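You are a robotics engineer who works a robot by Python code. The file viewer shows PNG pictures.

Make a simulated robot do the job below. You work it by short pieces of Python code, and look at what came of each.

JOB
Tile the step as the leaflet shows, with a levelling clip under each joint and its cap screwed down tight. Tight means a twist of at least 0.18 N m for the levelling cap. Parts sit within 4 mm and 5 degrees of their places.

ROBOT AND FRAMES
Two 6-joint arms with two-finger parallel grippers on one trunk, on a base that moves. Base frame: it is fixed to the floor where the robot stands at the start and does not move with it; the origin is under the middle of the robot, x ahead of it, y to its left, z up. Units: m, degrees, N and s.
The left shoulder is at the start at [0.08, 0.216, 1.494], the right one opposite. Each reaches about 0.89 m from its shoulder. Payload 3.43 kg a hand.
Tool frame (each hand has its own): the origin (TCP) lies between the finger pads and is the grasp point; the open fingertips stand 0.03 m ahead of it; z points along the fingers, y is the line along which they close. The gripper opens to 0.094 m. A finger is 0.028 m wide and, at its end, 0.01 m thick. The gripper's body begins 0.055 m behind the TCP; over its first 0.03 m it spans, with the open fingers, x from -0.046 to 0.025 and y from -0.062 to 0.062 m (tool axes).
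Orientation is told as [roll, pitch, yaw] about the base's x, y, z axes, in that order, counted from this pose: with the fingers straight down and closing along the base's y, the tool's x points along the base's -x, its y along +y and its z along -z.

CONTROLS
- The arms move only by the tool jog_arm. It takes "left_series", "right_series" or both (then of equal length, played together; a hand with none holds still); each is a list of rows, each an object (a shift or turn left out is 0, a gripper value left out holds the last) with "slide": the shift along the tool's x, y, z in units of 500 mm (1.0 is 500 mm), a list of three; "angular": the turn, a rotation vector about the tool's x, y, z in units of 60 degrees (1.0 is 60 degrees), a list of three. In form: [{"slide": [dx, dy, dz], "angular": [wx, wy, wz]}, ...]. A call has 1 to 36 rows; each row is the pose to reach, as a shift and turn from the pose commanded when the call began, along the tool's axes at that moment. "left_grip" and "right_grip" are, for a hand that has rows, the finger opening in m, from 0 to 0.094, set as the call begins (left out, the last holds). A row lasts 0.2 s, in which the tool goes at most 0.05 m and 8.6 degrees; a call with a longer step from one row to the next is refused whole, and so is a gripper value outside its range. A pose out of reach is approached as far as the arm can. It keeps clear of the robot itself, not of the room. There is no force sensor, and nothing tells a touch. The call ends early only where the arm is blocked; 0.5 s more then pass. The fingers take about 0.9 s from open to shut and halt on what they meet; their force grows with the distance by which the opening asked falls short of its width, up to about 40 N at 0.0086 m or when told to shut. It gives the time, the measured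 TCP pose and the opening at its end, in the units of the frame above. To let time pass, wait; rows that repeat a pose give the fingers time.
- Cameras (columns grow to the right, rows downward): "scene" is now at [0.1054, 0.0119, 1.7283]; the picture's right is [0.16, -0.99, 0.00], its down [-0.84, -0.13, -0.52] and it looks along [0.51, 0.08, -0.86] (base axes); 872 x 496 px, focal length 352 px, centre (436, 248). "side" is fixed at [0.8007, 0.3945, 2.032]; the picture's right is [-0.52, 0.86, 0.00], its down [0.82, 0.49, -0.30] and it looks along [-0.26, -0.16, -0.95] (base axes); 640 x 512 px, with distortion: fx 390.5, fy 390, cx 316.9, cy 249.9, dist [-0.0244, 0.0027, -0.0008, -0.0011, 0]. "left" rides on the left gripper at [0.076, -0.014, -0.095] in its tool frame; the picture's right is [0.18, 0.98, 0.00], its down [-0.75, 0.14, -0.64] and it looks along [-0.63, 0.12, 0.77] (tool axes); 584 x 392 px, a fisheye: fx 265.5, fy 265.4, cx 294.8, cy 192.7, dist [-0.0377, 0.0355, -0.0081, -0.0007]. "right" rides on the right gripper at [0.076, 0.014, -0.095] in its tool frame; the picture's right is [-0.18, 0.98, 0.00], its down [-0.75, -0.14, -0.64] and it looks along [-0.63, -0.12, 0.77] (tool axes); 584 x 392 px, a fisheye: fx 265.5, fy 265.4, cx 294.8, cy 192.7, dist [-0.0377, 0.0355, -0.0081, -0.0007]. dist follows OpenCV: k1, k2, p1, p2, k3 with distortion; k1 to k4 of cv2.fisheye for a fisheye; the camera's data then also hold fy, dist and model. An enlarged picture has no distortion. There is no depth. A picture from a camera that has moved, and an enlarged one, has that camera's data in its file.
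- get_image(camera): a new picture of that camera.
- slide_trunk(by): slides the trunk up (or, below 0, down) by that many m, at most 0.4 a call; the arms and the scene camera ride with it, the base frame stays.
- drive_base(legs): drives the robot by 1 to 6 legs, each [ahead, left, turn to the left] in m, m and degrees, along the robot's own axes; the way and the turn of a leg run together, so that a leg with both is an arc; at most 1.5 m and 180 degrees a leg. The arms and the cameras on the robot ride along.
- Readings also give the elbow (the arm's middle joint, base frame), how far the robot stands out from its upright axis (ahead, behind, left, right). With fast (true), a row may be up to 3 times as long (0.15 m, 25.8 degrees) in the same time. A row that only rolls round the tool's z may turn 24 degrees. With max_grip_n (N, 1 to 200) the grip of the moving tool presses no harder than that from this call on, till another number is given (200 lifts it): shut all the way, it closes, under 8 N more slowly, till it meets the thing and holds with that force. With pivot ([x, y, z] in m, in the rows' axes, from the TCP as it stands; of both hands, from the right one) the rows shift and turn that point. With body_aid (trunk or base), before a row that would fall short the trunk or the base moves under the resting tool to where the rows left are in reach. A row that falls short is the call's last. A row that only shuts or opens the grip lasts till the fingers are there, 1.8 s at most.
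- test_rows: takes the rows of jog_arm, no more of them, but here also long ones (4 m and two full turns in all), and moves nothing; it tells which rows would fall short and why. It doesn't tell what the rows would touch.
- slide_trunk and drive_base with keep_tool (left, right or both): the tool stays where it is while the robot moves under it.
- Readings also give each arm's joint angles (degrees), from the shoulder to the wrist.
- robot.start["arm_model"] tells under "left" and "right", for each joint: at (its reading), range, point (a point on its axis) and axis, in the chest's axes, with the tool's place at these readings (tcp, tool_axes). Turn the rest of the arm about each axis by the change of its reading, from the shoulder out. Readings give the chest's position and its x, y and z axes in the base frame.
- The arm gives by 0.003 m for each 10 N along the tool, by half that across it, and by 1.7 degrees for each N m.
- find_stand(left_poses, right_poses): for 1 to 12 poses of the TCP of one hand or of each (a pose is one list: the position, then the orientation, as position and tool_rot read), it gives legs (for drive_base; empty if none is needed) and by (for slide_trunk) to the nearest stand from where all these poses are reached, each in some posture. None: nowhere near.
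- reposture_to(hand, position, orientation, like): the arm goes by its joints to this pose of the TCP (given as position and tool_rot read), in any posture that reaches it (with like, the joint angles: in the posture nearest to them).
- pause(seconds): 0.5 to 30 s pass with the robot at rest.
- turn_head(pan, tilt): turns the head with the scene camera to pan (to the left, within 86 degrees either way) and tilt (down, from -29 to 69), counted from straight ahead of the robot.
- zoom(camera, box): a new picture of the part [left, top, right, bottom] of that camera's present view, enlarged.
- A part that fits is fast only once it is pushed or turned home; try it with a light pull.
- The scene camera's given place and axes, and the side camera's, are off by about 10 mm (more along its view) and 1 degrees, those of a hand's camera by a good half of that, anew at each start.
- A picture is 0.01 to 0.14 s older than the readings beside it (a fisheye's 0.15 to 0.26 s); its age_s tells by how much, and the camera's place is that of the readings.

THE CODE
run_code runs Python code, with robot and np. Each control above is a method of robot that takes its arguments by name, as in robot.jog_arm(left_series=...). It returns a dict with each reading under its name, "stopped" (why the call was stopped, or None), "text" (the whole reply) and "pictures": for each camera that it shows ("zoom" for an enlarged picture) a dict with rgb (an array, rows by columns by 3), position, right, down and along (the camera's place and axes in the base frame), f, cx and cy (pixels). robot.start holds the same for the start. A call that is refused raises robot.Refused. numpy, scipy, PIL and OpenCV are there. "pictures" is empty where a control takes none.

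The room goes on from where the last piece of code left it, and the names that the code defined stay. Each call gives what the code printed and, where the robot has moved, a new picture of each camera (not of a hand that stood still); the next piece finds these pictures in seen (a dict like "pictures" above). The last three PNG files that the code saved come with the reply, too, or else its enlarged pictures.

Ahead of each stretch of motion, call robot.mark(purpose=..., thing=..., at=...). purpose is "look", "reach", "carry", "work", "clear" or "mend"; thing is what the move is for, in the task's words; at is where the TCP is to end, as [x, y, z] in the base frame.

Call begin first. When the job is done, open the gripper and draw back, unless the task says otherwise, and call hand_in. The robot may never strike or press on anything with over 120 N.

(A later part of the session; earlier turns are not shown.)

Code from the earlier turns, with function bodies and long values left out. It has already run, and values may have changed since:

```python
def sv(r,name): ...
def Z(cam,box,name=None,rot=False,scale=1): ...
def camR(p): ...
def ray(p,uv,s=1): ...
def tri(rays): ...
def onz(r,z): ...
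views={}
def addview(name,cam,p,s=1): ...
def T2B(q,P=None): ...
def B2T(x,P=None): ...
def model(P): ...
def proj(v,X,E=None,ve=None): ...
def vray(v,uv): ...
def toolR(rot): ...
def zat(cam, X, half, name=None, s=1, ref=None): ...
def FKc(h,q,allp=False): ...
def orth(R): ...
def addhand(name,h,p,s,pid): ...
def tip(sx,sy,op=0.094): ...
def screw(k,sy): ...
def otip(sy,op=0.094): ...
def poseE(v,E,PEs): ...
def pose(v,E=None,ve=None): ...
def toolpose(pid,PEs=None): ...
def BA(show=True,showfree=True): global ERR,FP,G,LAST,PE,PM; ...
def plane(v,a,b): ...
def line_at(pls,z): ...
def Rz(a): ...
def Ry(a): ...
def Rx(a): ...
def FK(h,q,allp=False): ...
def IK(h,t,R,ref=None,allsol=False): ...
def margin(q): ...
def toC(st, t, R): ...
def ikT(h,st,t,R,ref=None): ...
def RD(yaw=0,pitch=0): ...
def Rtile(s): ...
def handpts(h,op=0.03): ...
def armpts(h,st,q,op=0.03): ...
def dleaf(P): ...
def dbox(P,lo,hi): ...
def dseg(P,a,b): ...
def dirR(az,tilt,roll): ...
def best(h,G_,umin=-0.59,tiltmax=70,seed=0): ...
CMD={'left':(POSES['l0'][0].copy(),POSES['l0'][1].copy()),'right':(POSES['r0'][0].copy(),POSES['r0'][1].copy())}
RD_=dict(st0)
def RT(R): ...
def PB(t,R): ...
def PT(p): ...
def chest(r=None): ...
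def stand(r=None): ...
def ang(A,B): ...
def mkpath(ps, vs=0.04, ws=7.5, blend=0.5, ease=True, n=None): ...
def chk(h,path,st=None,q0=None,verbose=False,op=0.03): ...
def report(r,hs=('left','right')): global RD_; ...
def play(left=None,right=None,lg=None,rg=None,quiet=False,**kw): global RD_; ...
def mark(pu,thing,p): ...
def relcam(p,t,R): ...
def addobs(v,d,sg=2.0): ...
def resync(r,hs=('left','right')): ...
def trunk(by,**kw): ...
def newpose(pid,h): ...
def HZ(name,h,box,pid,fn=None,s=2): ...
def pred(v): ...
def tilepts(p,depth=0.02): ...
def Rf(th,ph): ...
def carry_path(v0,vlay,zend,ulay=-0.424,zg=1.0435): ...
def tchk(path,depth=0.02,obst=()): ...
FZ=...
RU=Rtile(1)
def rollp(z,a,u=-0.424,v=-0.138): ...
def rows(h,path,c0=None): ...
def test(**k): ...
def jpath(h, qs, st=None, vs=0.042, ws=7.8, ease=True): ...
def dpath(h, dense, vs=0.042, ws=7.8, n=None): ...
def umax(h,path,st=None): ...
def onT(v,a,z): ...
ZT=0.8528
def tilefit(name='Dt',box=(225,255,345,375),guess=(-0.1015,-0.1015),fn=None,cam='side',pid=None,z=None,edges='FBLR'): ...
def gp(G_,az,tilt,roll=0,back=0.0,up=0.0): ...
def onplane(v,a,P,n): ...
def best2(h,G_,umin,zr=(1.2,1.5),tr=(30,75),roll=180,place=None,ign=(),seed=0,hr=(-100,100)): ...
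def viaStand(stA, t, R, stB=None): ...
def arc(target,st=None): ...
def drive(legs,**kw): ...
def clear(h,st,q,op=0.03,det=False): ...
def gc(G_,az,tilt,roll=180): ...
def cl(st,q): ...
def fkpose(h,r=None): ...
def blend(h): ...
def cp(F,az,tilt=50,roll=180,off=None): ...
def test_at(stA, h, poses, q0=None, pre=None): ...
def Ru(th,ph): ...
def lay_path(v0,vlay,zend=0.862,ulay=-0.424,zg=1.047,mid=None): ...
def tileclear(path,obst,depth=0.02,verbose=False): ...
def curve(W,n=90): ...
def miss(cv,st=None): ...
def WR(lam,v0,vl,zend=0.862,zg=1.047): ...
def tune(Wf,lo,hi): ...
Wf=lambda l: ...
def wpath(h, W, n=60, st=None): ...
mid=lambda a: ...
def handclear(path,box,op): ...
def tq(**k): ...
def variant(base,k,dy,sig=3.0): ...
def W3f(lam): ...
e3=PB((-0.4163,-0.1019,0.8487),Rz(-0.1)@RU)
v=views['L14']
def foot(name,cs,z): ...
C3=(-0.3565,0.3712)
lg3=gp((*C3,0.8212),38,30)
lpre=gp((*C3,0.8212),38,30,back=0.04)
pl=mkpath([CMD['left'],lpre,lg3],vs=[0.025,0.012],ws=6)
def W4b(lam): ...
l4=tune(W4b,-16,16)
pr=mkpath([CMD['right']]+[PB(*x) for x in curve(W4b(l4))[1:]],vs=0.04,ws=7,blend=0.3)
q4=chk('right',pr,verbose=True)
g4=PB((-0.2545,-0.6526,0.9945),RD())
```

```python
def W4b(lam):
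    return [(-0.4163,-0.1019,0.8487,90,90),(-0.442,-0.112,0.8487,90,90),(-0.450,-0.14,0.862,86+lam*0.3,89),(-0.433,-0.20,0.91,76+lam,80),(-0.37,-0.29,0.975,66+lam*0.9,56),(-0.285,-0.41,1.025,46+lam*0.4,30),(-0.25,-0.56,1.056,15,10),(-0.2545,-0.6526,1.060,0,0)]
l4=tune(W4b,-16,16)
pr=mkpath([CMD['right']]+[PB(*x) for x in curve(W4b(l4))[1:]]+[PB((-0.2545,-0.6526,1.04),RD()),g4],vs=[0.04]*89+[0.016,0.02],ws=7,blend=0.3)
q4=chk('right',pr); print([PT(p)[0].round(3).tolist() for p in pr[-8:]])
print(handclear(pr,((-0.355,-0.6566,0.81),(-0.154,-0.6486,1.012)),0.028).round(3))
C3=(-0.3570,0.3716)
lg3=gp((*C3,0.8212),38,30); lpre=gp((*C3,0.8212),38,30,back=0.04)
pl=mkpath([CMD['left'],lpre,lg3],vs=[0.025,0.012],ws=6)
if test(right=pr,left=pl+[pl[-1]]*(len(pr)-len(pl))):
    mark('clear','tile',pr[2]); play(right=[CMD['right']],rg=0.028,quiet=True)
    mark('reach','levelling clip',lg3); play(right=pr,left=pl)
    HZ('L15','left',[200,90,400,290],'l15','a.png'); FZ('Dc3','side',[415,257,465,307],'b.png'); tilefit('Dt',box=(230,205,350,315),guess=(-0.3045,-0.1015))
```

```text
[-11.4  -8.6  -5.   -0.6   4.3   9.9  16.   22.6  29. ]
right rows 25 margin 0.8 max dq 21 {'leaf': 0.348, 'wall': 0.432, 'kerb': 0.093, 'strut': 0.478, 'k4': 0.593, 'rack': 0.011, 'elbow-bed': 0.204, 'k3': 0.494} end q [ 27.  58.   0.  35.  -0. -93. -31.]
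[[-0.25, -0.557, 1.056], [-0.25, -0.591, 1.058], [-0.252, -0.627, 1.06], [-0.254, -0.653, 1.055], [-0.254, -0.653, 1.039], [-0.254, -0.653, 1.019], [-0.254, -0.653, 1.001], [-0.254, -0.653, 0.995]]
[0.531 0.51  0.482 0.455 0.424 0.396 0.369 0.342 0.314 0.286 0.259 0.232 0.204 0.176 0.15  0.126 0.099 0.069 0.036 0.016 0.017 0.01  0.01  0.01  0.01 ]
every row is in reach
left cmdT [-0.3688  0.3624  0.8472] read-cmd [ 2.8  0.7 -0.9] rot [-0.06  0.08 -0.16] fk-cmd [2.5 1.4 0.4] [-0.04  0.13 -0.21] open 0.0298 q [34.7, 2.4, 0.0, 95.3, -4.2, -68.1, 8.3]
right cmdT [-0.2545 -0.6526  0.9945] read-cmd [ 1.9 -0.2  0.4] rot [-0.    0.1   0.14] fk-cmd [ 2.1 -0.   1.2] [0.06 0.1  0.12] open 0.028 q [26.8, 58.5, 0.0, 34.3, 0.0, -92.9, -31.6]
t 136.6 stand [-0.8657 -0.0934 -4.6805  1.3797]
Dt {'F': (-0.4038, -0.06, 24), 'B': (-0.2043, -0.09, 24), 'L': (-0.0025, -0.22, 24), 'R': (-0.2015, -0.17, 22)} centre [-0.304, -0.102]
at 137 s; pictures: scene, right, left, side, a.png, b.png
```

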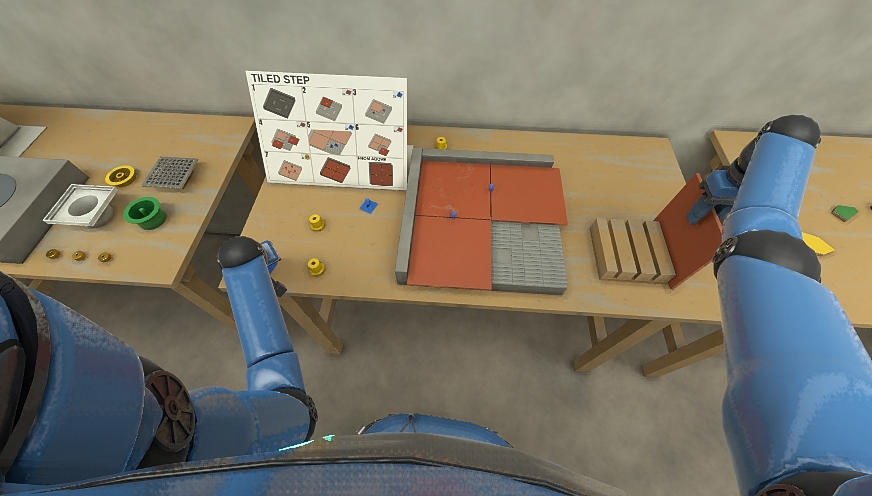

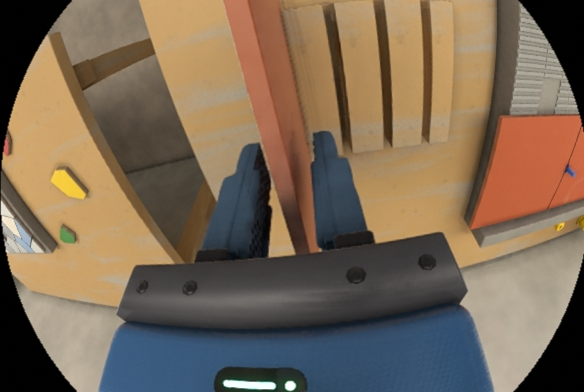

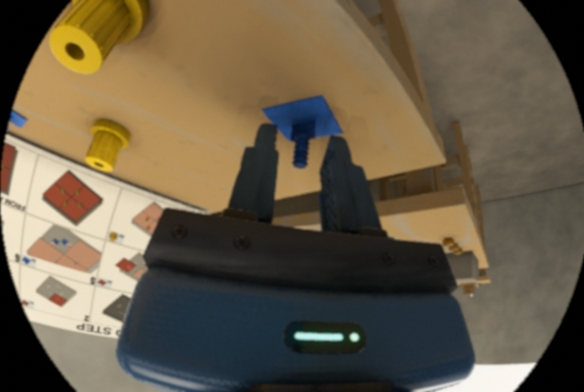

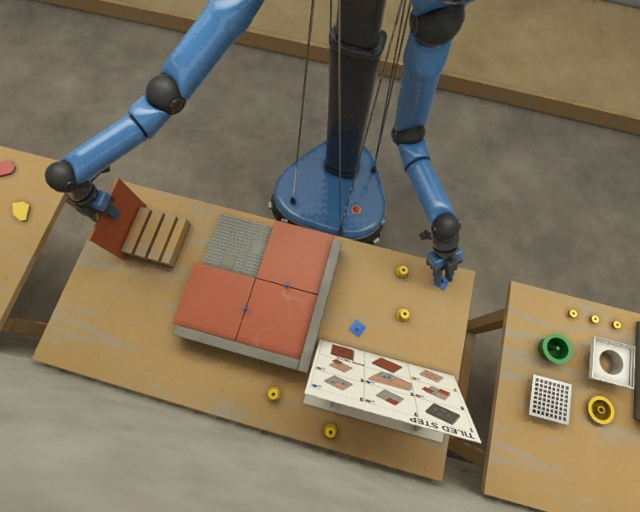

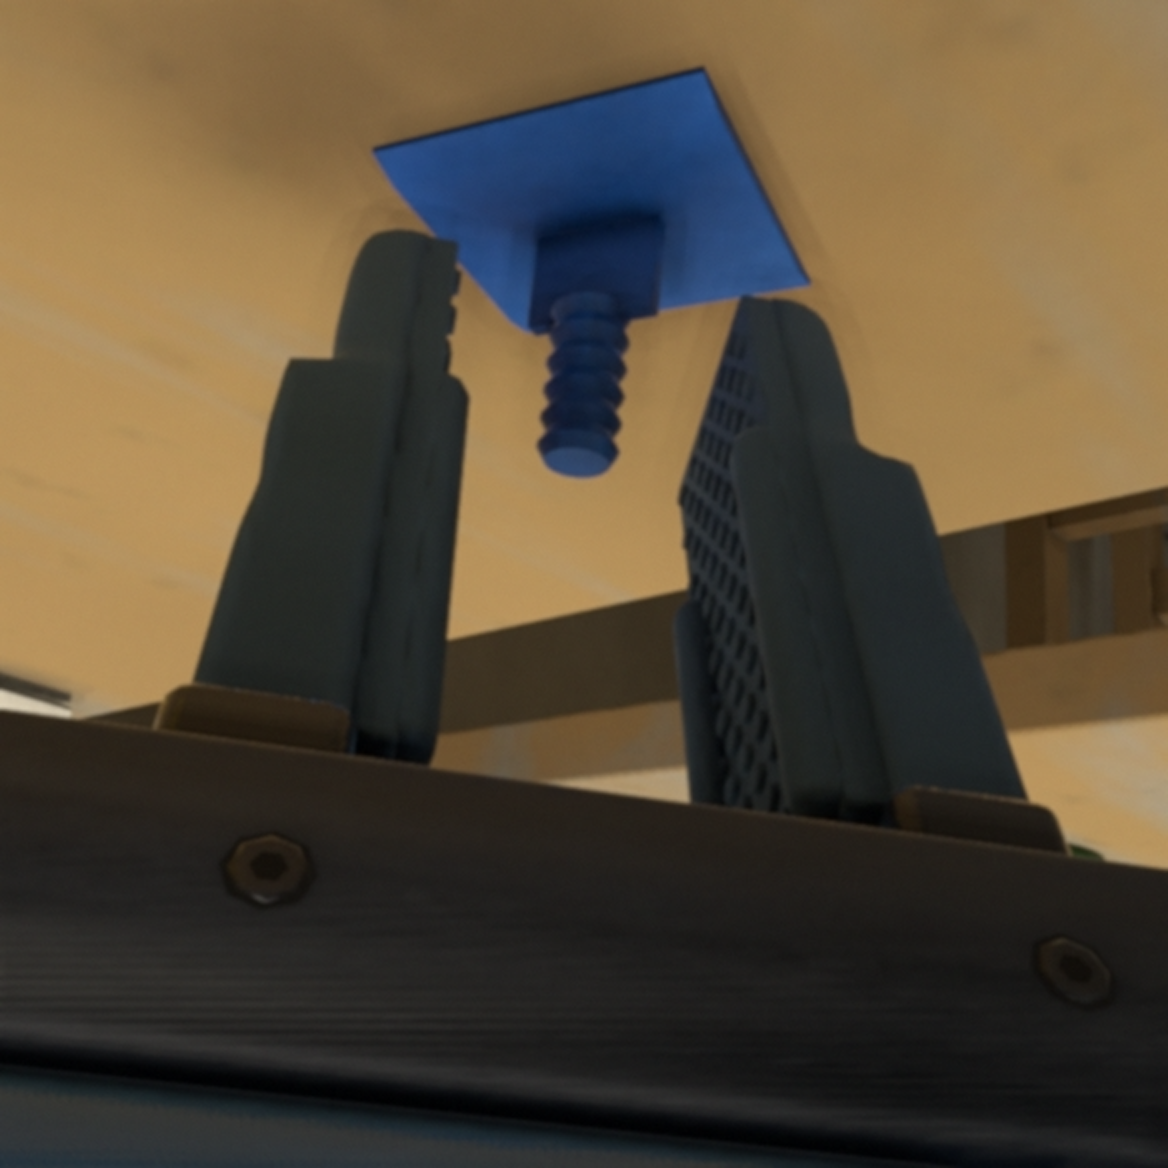

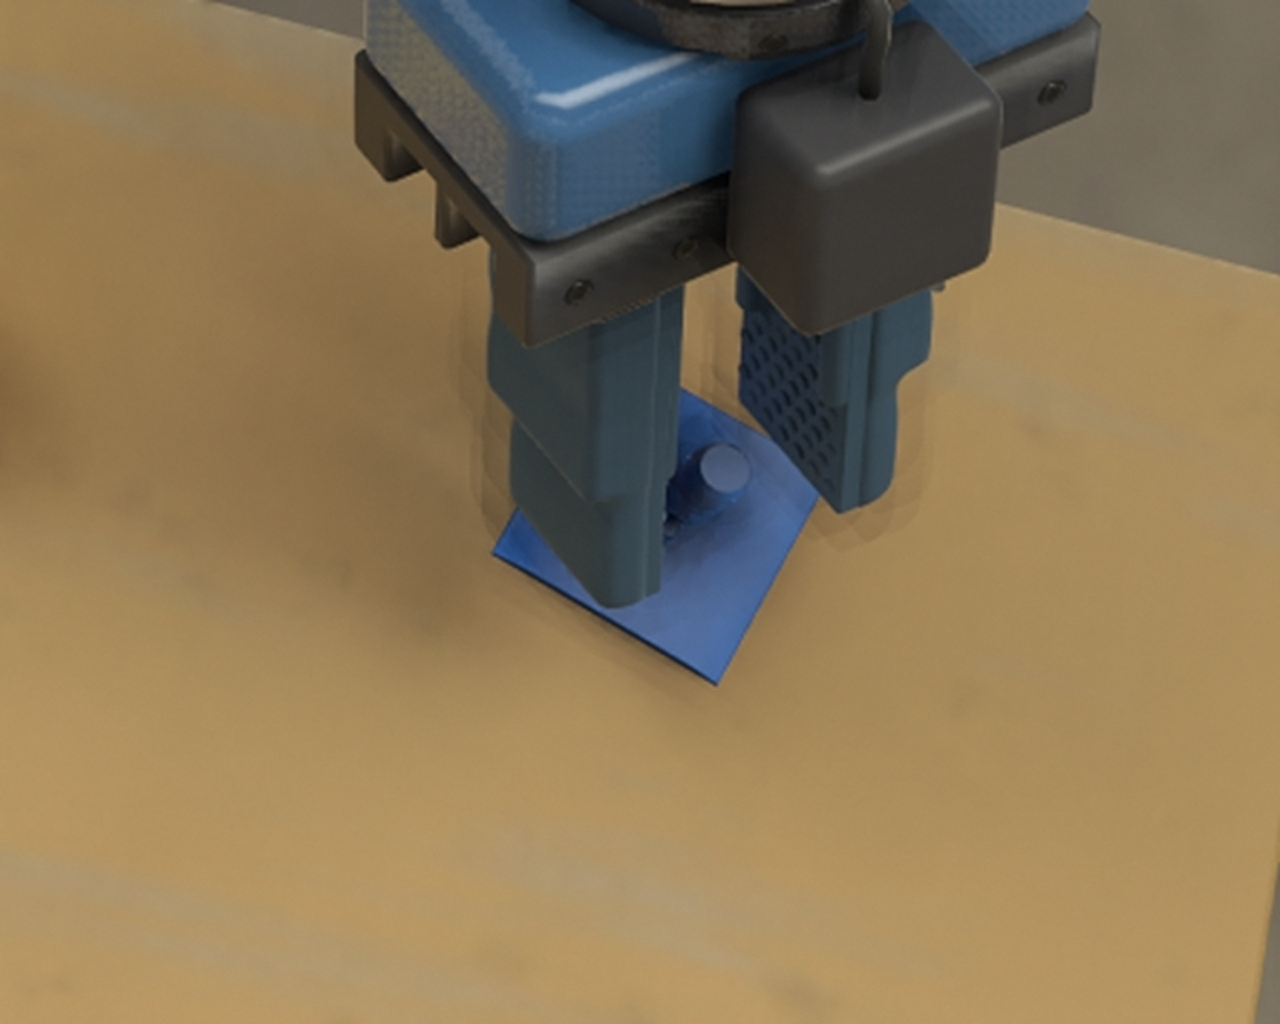

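```python
hv=gp((-0.2275,-0.3045,0.8715),-34.7,30)
pc=mkpath([lg3,gp((*C3,0.85),38,30),gp((-0.335,0.27,0.925),28,28),gp((-0.28,-0.05,0.935),-10,26),gp((-0.235,-0.27,0.915),-31,30),gp((-0.2275,-0.3045,0.89),-34.7,30),hv],vs=[0.015,0.04,0.045,0.042,0.025,0.012],ws=7,blend=0.5)
chk('left',pc+[gp((-0.2036,-0.3045,0.862),-34.7,30)])
if test(left=pc+[gp((-0.2036,-0.3045,0.862),-34.7,30)]):
    r=play(left=[lg3],lg=0.0,max_grip_n=15)
    if 0.005<r['left_opening']<0.011:
        mark('carry','levelling clip',gp((-0.2036,-0.3045,0.862),-34.7,30)); play(left=pc)
        HZ('L16','left',[200,70,400,270],'l16','a.png'); FZ('Dc3','side',[198,248,248,298],'b.png')
```

```text
left rows 24 margin 17.3 max dq 13 {'leaf': 0.24, 'wall': 0.411, 'kerb': 0.054, 'strut': 0.307, 'k4': 0.454, 'rack': 0.321, 'elbow-bed': 0.15, 'k3': 0.362} end q [-32.  43.   0.  39.  -1. -53.   3.]
every row is in reach
left cmdT [-0.3688  0.3624  0.8472] read-cmd [ 2.9  0.4 -1.1] rot [-0.07 -0.19 -0.16] fk-cmd [2.  1.6 0.2] [ 0.03 -0.18 -0.15] open 0.0078 q [34.8, 2.2, 0.0, 95.4, -4.1, -67.7, 8.3]
t 138.7 stand [-0.8657 -0.0934 -4.6805  1.3797]
left cmdT [-0.2398 -0.296   0.8975] read-cmd [-0.5 -2.  -2.1] rot [ 0.09 -0.18  0.14] fk-cmd [ 0.3 -0.5 -1.3] [ 0.14 -0.06  0.08] open 0.0078 q [-33.8, 37.8, 0.0, 51.2, -2.4, -59.1, 4.5]
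t 143.8 stand [-0.8658 -0.0935 -4.6805  1.3797]
at 144 s; pictures: scene, left, side, a.png, b.png
```

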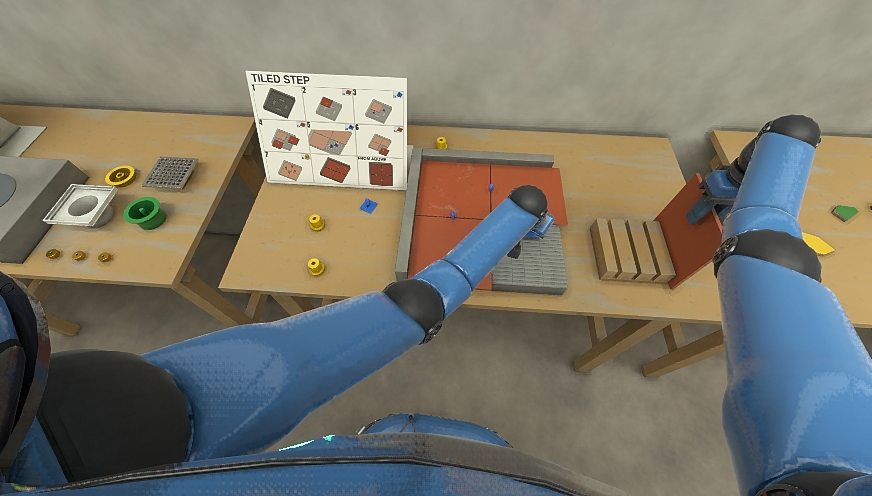

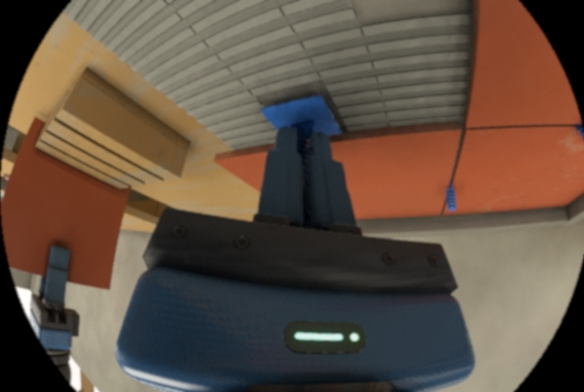

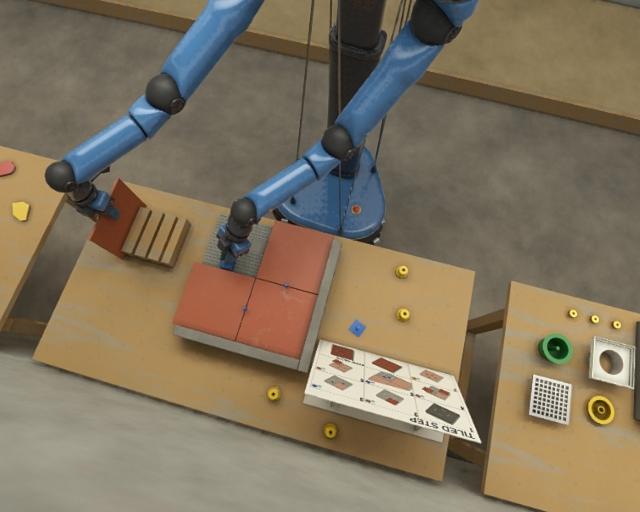

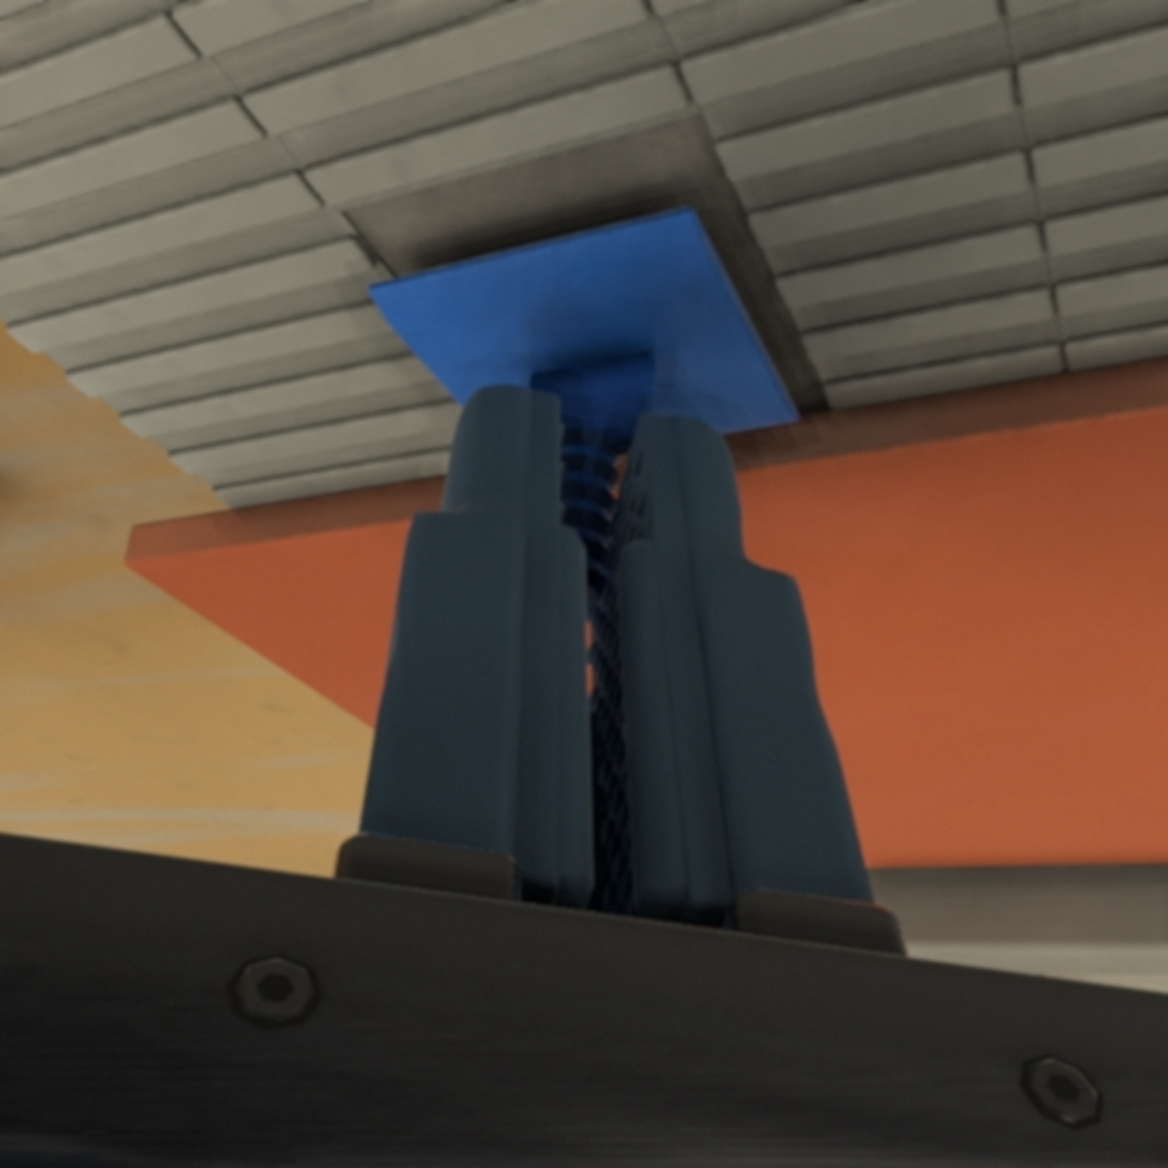

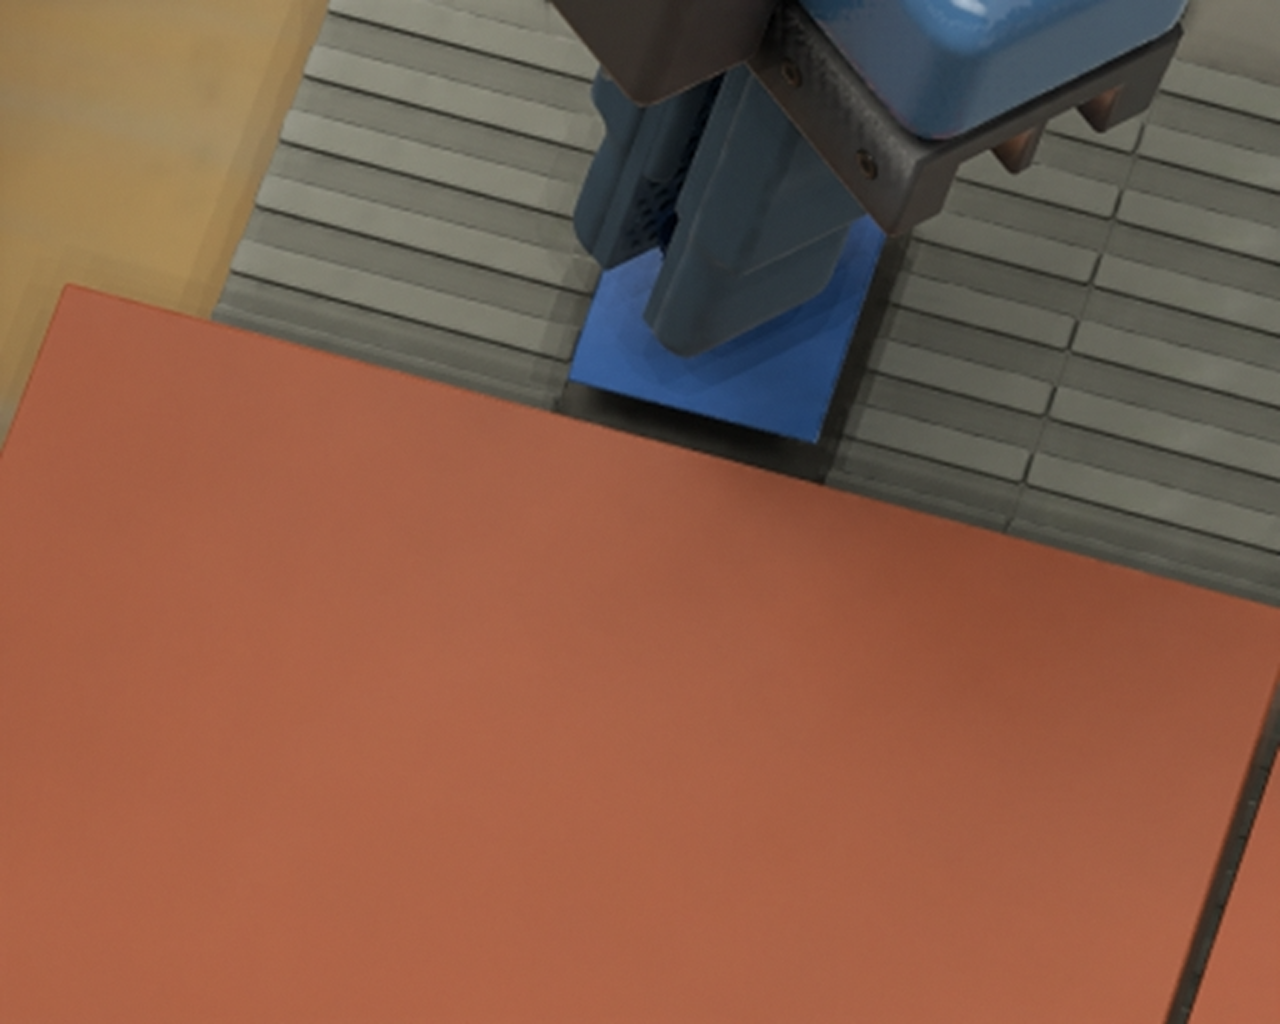

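```python
def tri(obs):
    A=np.zeros((3,3)); b=np.zeros(3)
    for n,a in obs:
        o,d=vray(n,a); d=d/np.linalg.norm(d); M=np.eye(3)-np.outer(d,d); A+=M; b+=M@o
    X=np.linalg.solve(A,b); return B2T(X).round(4),[round(float(np.linalg.norm(np.cross(X-vray(n,a)[0],vray(n,a)[1]/np.linalg.norm(vray(n,a)[1])))*1000),1) for n,a in obs]
print('front-left',tri([('Dc3',(817,442)),('L16',(800,418))]))
for z in(0.849,0.8505,0.852): print(z,[onT('Dc3',a,z)[:2].round(4) for a in[(570,378),(817,442),(885,230)]],[onT('L16',a,z)[:2].round(4) for a in[(369,288),(693,208),(800,418)]])
print('pocket side',[onT('Dc3',a,0.8443)[:2].round(4) for a in[(555,408),(825,484),(893,275)]])
print('pocket left',[onT('L16',a,0.8443)[:2].round(4) for a in[(343,212),(700,117),(830,408),(395,275)]])
print('tile edge',[onT('Dc3',a,ZT)[:2].round(4) for a in[(555,411),(825,485)]],[onT('L16',a,ZT)[:2].round(4) for a in[(125,562),(800,461)]])
```

```text
front-left (array([-0.2089, -0.285 ,  0.8488]), [0.2, 0.2])
0.849 [array([-0.2085, -0.3247]), array([-0.2089, -0.2847]), array([-0.2438, -0.2855])] [array([-0.249 , -0.3255]), array([-0.2494, -0.2855]), array([-0.2092, -0.2851])]
0.8505 [array([-0.2082, -0.3243]), array([-0.2086, -0.2843]), array([-0.2435, -0.2851])] [array([-0.2506, -0.3243]), array([-0.251 , -0.2848]), array([-0.2114, -0.2845])]
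0.852 [array([-0.2079, -0.3238]), array([-0.2083, -0.2839]), array([-0.2432, -0.2847])] [array([-0.2522, -0.323 ]), array([-0.2526, -0.2842]), array([-0.2136, -0.2838])]
pocket side [array([-0.2043, -0.3269]), array([-0.2037, -0.2827]), array([-0.2383, -0.2833])]
pocket left [array([-0.2565, -0.3251]), array([-0.2563, -0.2826]), array([-0.2036, -0.2828]), array([-0.2452, -0.3251])]
tile edge [array([-0.2022, -0.324 ]), array([-0.202 , -0.2802])] [array([-0.2049, -0.4012]), array([-0.2052, -0.2861])]
at 144 s; pictures: none, as the robot has not moved
```

```python
lo=gp((-0.2270,-0.3039,0.8646),-35.5,30)
play(left=mkpath([CMD['left'],lo],vs=0.005))
HZ('L17','left',[200,70,400,270],'l17','a.png'); FZ('Dc3','side',[198,248,248,298],'b.png')
```

```text
left cmdT [-0.2392 -0.2952  0.8906] read-cmd [ 0.3 -2.2 -0.6] rot [ 0.21 -0.15  0.19] fk-cmd [ 1.3 -0.5  0.9] [ 0.14 -0.14  0.02] open 0.0078 q [-33.5, 38.1, 0.0, 49.8, -1.8, -57.9, 3.2]
t 144.8 stand [-0.8658 -0.0935 -4.6805  1.3797]
at 145 s; pictures: scene, left, side, a.png, b.png
```

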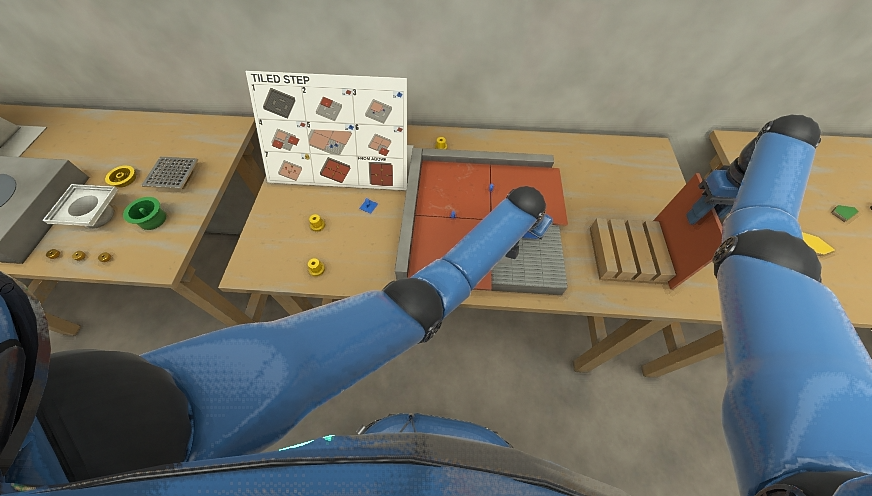

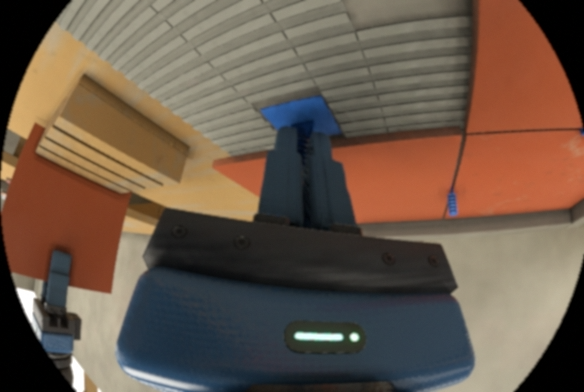

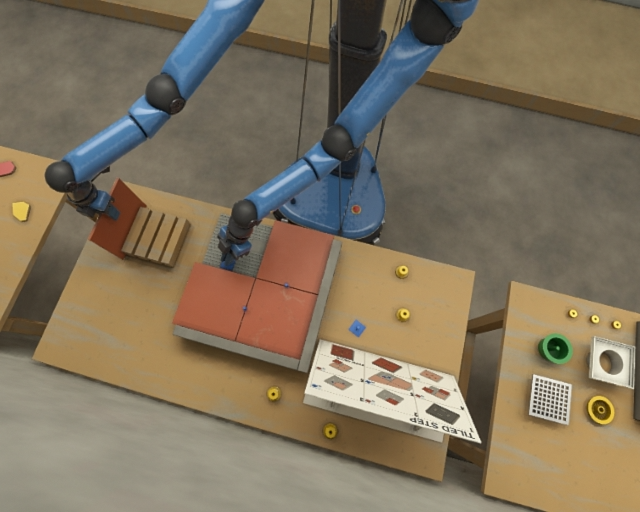

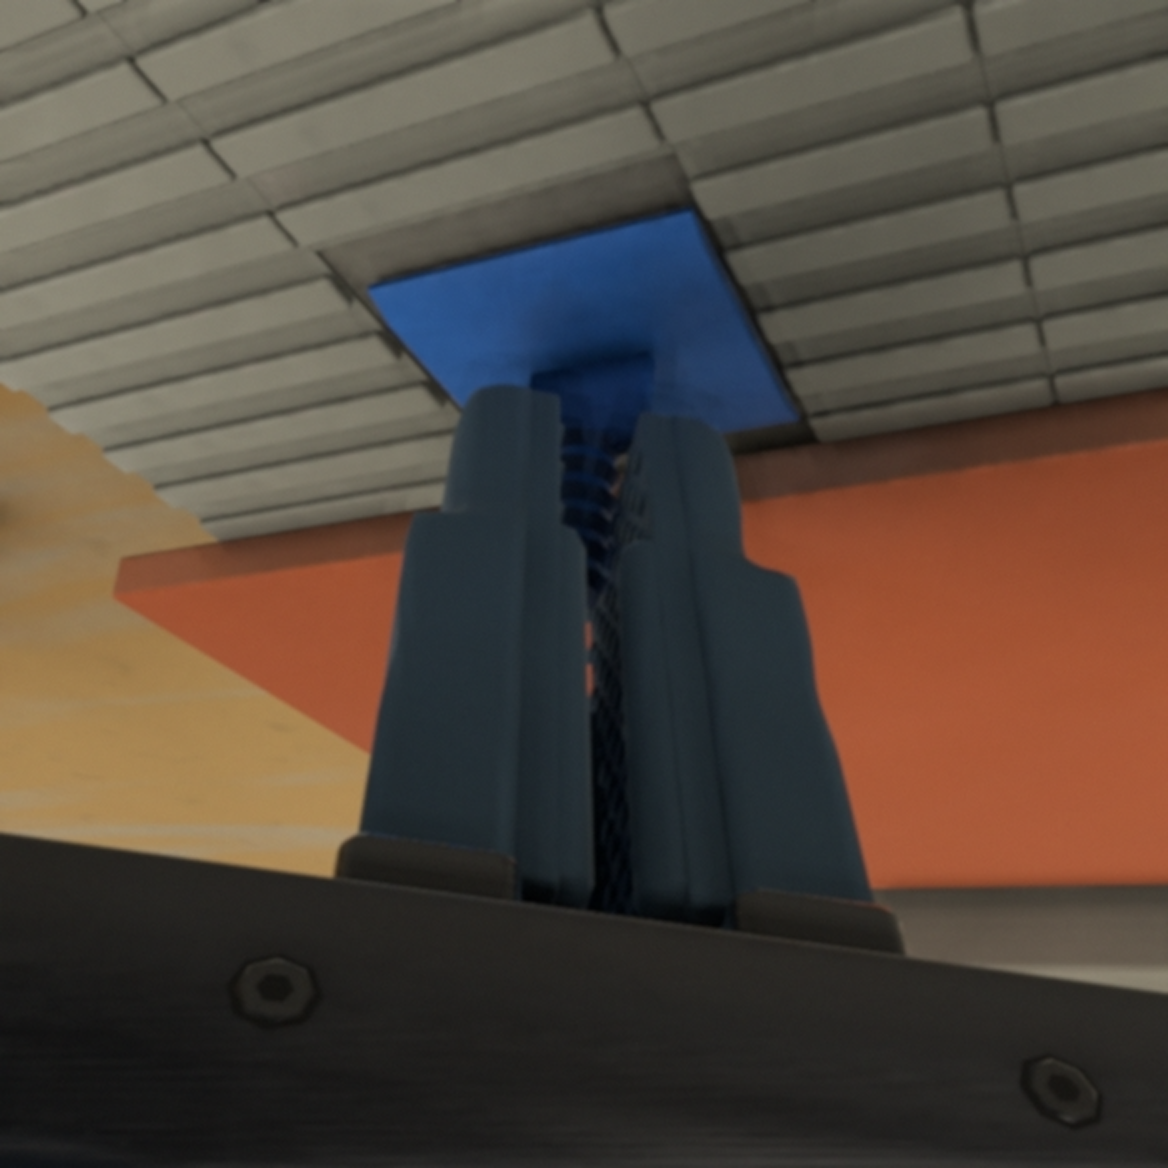

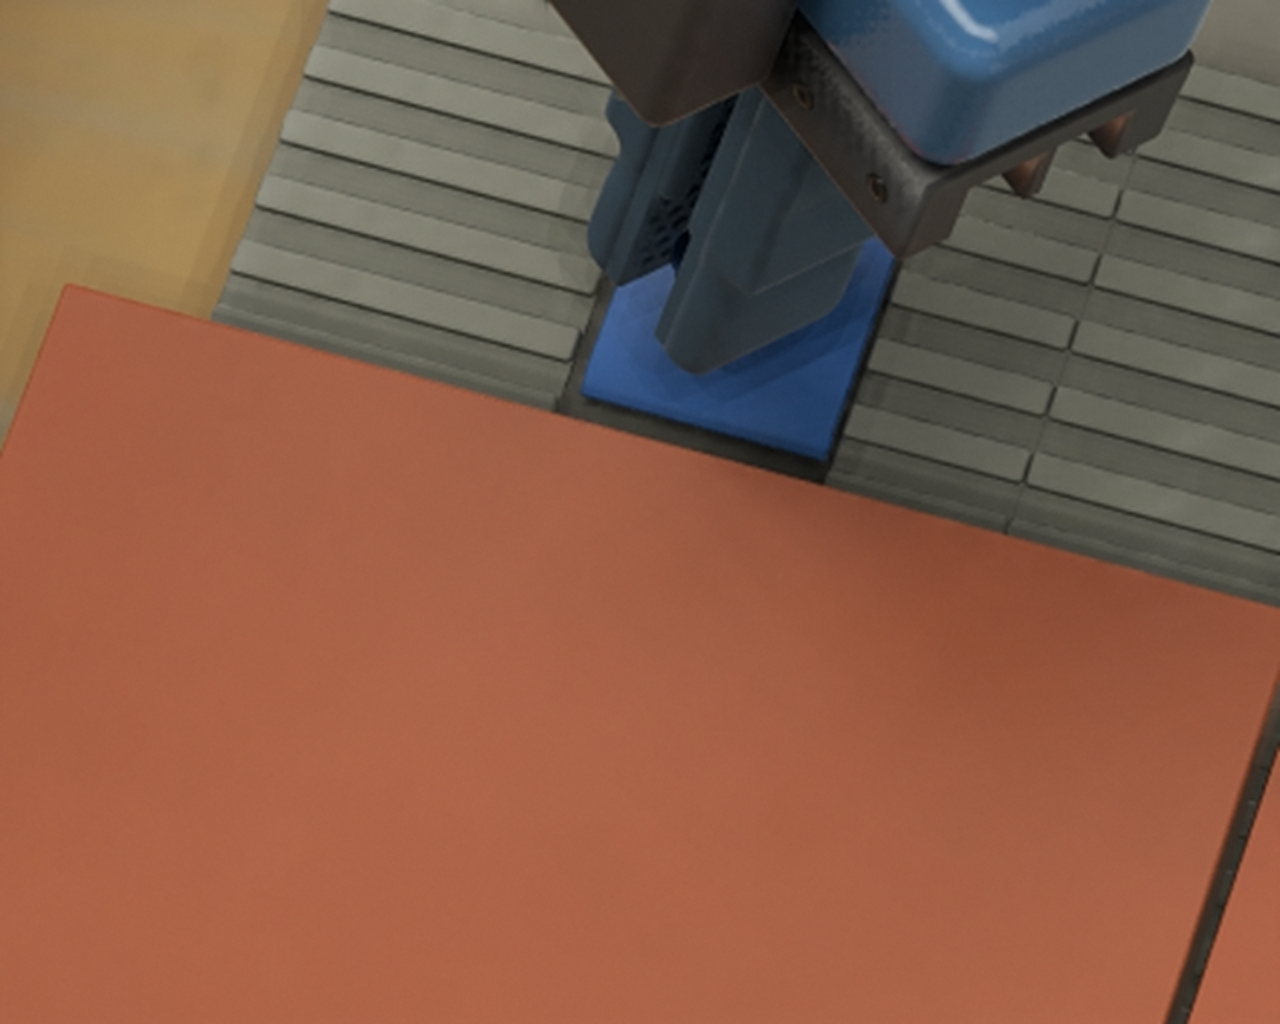

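```python
print('front-left',tri([('Dc3',(827,457)),('L17',(800,419))]))
for z in(0.8435,): print(z,[onT('Dc3',a,z)[:2].round(4) for a in[(584,393),(827,457),(893,258)]],[onT('L17',a,z)[:2].round(4) for a in[(369,289),(693,210),(800,419)]])
```

```text
front-left (array([-0.208 , -0.2843,  0.8439]), [0.4, 0.4])
0.8435 [array([-0.2079, -0.3236]), array([-0.208, -0.284]), array([-0.2411, -0.2844])] [array([-0.2478, -0.3248]), array([-0.2475, -0.2848]), array([-0.2073, -0.2849])]
at 145 s; pictures: none, as the robot has not moved
```

```python
fi=gp((-0.2025,-0.3042,0.8648),-35.5,30)
mark('carry','levelling clip',fi); play(left=mkpath([CMD['left'],fi],vs=0.006))
HZ('L18','left',[200,70,400,270],'l18','a.png'); FZ('Dc3','side',[198,248,248,298],'b.png'); tilefit('Dt',box=(165,235,285,355),guess=(-0.1015,-0.3045))
```

```text
left cmdT [-0.2147 -0.2955  0.8908] read-cmd [ 0.6 -1.8 -1.2] rot [ 0.19  0.11 -0.01] fk-cmd [ 0.7 -0.2 -0.7] [0.16 0.15 0.02] open 0.0077 q [-32.0, 43.9, 0.0, 38.9, -0.8, -53.0, 1.5]
t 146.3 stand [-0.8657 -0.0936 -4.6861  1.3797]
Dt {'F': (-0.2019, -0.04, 20), 'B': (-0.0025, 0.08, 24), 'L': (-0.2048, -0.04, 23), 'R': (-0.4053, -0.16, 5)} centre [-0.1022, -0.305]
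at 146 s; pictures: scene, left, side, a.png, b.png
```

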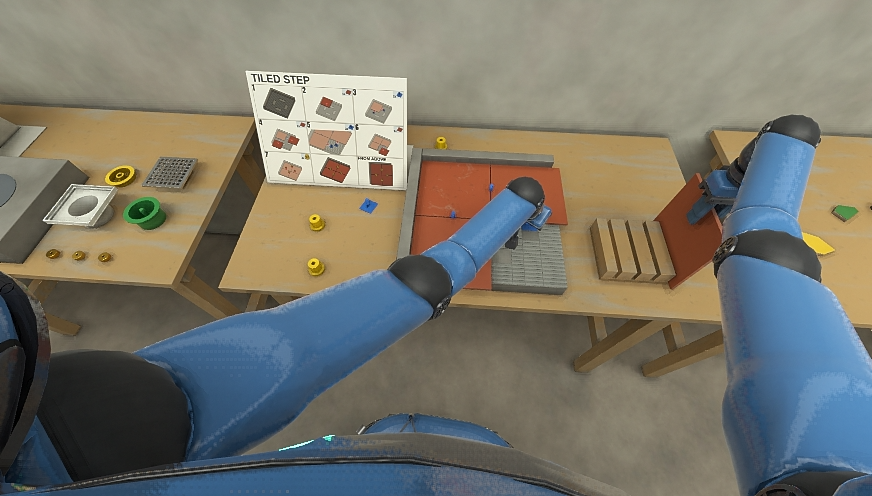

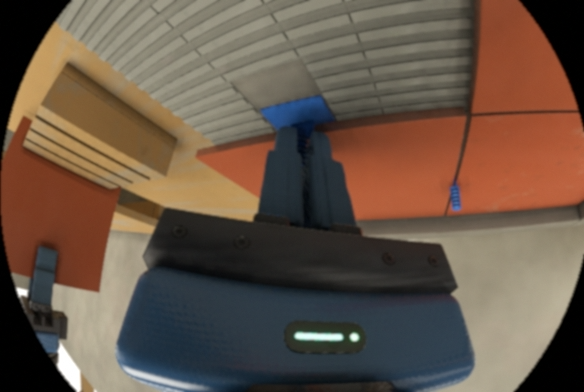

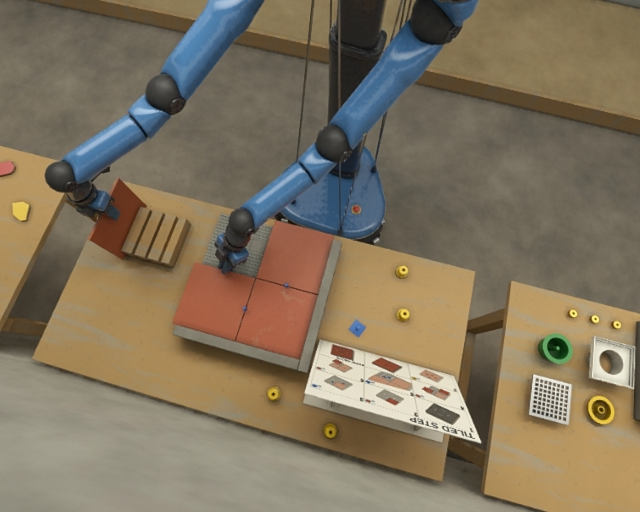

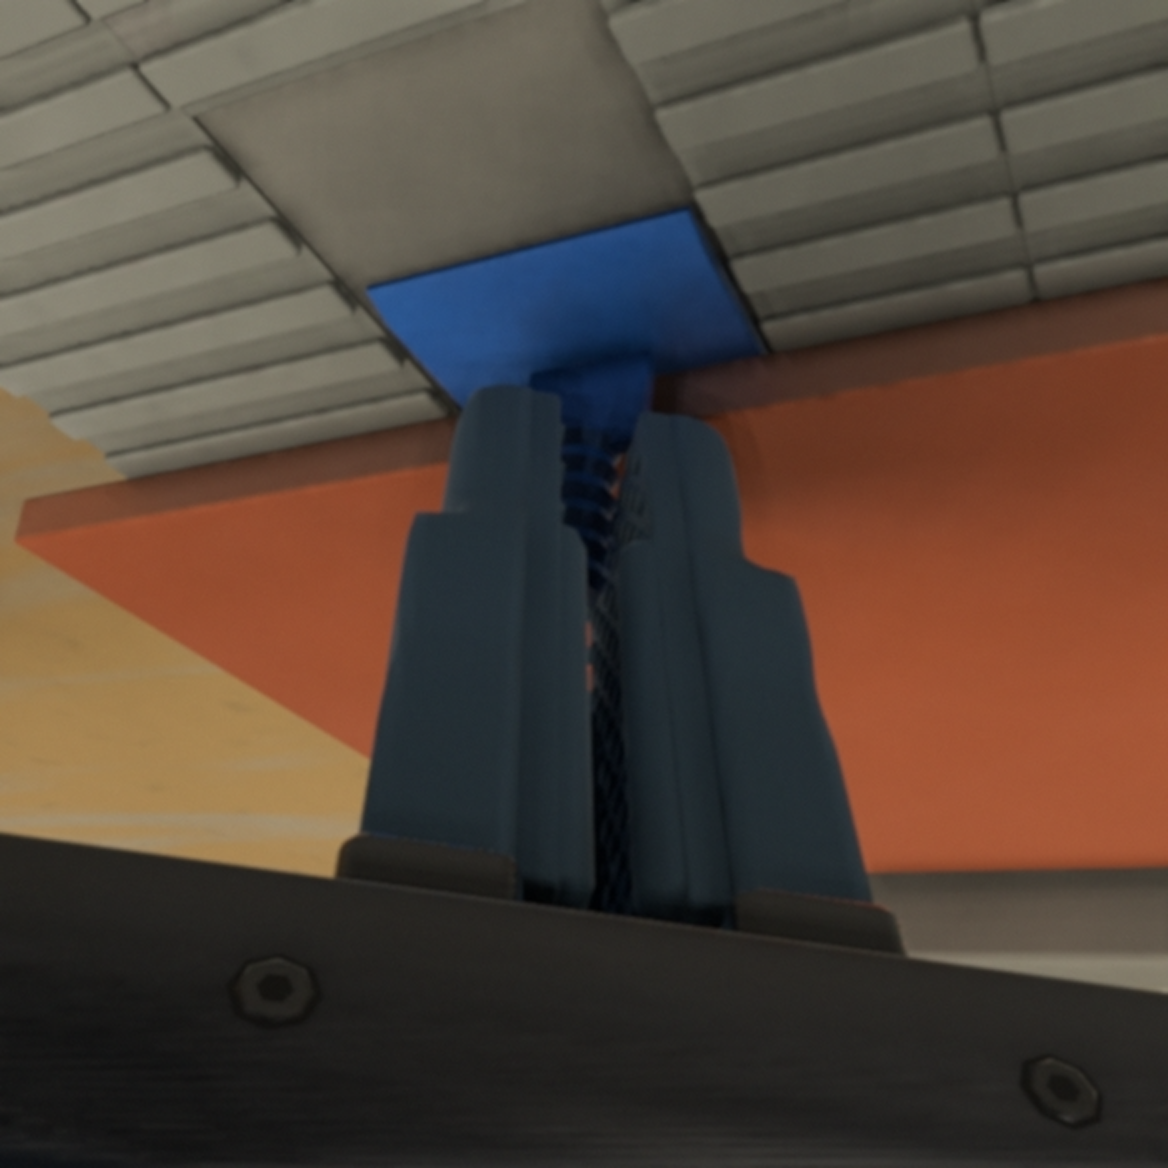

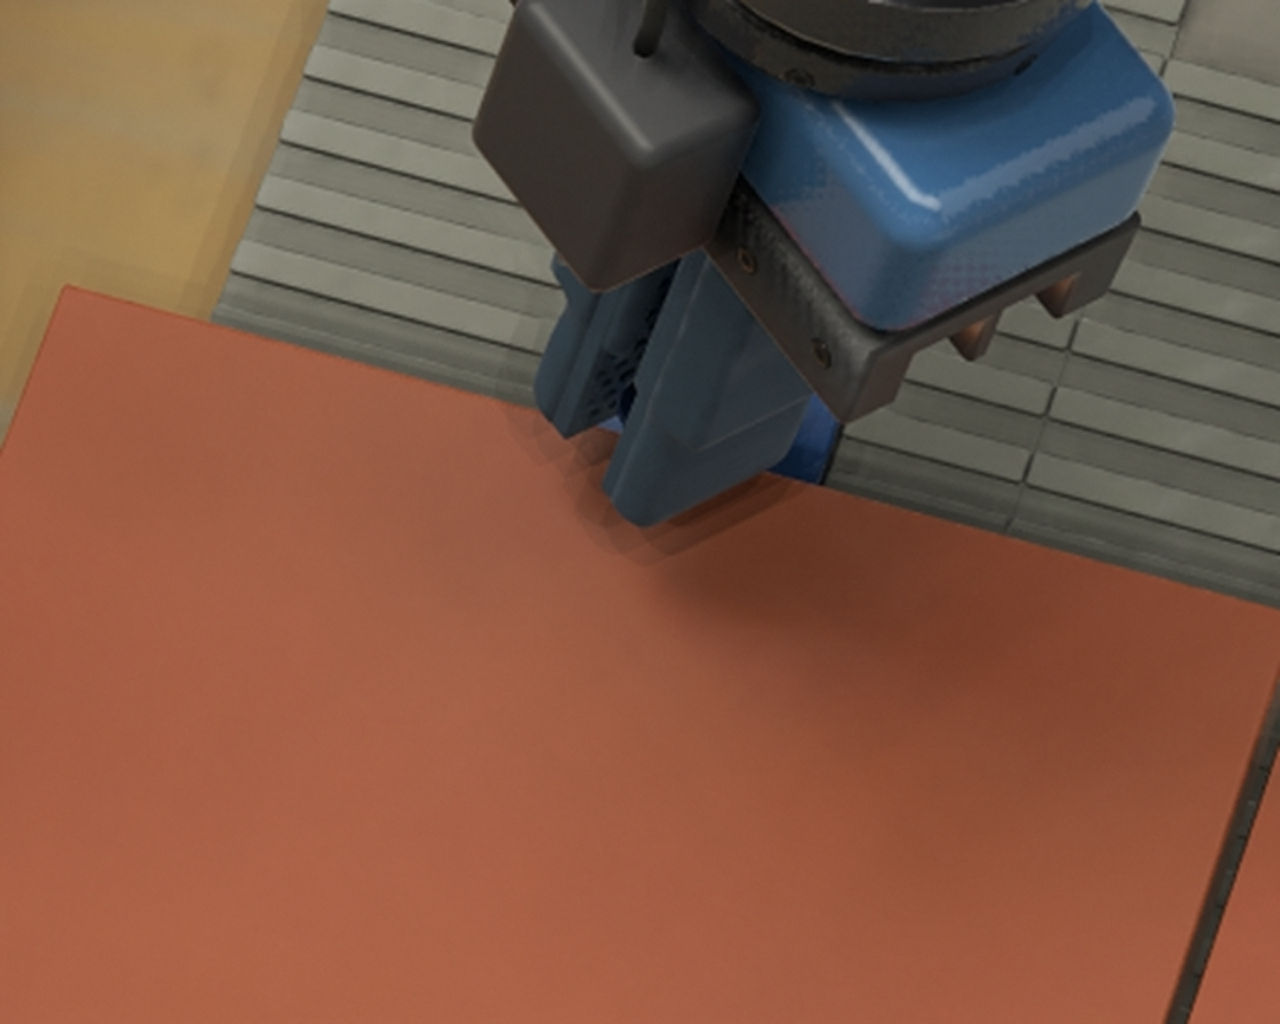

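```python
FZ('Dc1','side',[333,303,383,353],'b.png')
C1=(-0.1415,0.142)
for az,tl in[(-23.3,16),(-23.3,20),(-23.3,26),(-10,20),(0,20)]:
    print(az,tl); q=chk('left',[gp((*C1,0.8212),az,tl,back=0.04),gp((*C1,0.8212),az,tl)]); chk('left',[gp((-0.3045,-0.228,0.87),az+23.3,tl),gp((-0.3045,-0.203,0.863),az+23.3,tl)])
```

```text
-23.3 16
left rows 2 margin 20.8 max dq 43 {'leaf': 0.05, 'wall': 0.348, 'kerb': 0.077, 'strut': 0.144, 'k4': 0.271, 'rack': 0.749, 'elbow-bed': 0.199, 'k3': 0.284} end q [ 10.  40.   0.  43.   8. -69. -31.]
left rows 2 margin 27.6 max dq 39 {'leaf': 0.312, 'wall': 0.513, 'kerb': 0.167, 'strut': 0.422, 'k4': 0.541, 'rack': 0.372, 'elbow-bed': 0.157, 'k3': 0.409} end q [-34.  26.   0.  74. -10. -87.  38.]
-23.3 20
left rows 2 margin 26.2 max dq 43 {'leaf': 0.05, 'wall': 0.35, 'kerb': 0.079, 'strut': 0.151, 'k4': 0.271, 'rack': 0.751, 'elbow-bed': 0.198, 'k3': 0.285} end q [ 11.  36.   0.  48.  10. -67. -32.]
left rows 2 margin 30.2 max dq 40 {'leaf': 0.313, 'wall': 0.52, 'kerb': 0.165, 'strut': 0.427, 'k4': 0.542, 'rack': 0.372, 'elbow-bed': 0.154, 'k3': 0.41} end q [-35.  24.   0.  77. -13. -85.  39.]
-23.3 26
left rows 2 margin 32.1 max dq 45 {'leaf': 0.051, 'wall': 0.351, 'kerb': 0.082, 'strut': 0.161, 'k4': 0.272, 'rack': 0.755, 'elbow-bed': 0.191, 'k3': 0.286} end q [ 12.  32.   0.  54.  14. -64. -34.]
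left rows 2 margin 34.1 max dq 42 {'leaf': 0.314, 'wall': 0.522, 'kerb': 0.163, 'strut': 0.434, 'k4': 0.543, 'rack': 0.372, 'elbow-bed': 0.15, 'k3': 0.41} end q [-37.  21.   0.  80. -17. -81.  41.]
-10 20
left rows 2 margin 29.3 max dq 41 {'leaf': 0.054, 'wall': 0.354, 'kerb': 0.074, 'strut': 0.152, 'k4': 0.276, 'rack': 0.745, 'elbow-bed': 0.186, 'k3': 0.281} end q [  9.  34.   0.  51.   5. -66. -16.]
left rows 2 margin 27.9 max dq 54 {'leaf': 0.316, 'wall': 0.516, 'kerb': 0.173, 'strut': 0.437, 'k4': 0.545, 'rack': 0.358, 'elbow-bed': 0.156, 'k3': 0.414} end q [-36.  26.   0.  73. -16. -87.  53.]
0 20
left rows 2 margin 30.2 max dq 40 {'leaf': 0.057, 'wall': 0.357, 'kerb': 0.065, 'strut': 0.152, 'k4': 0.278, 'rack': 0.742, 'elbow-bed': 0.177, 'k3': 0.278} end q [  8.  34.   0.  52.   1. -66.  -3.]
left rows 2 margin 26.1 max dq 65 {'leaf': 0.318, 'wall': 0.513, 'kerb': 0.175, 'strut': 0.438, 'k4': 0.548, 'rack': 0.342, 'elbow-bed': 0.157, 'k3': 0.415} end q [-37.  28.   0.  69. -18. -89.  64.]
at 146 s; pictures: b.png
```

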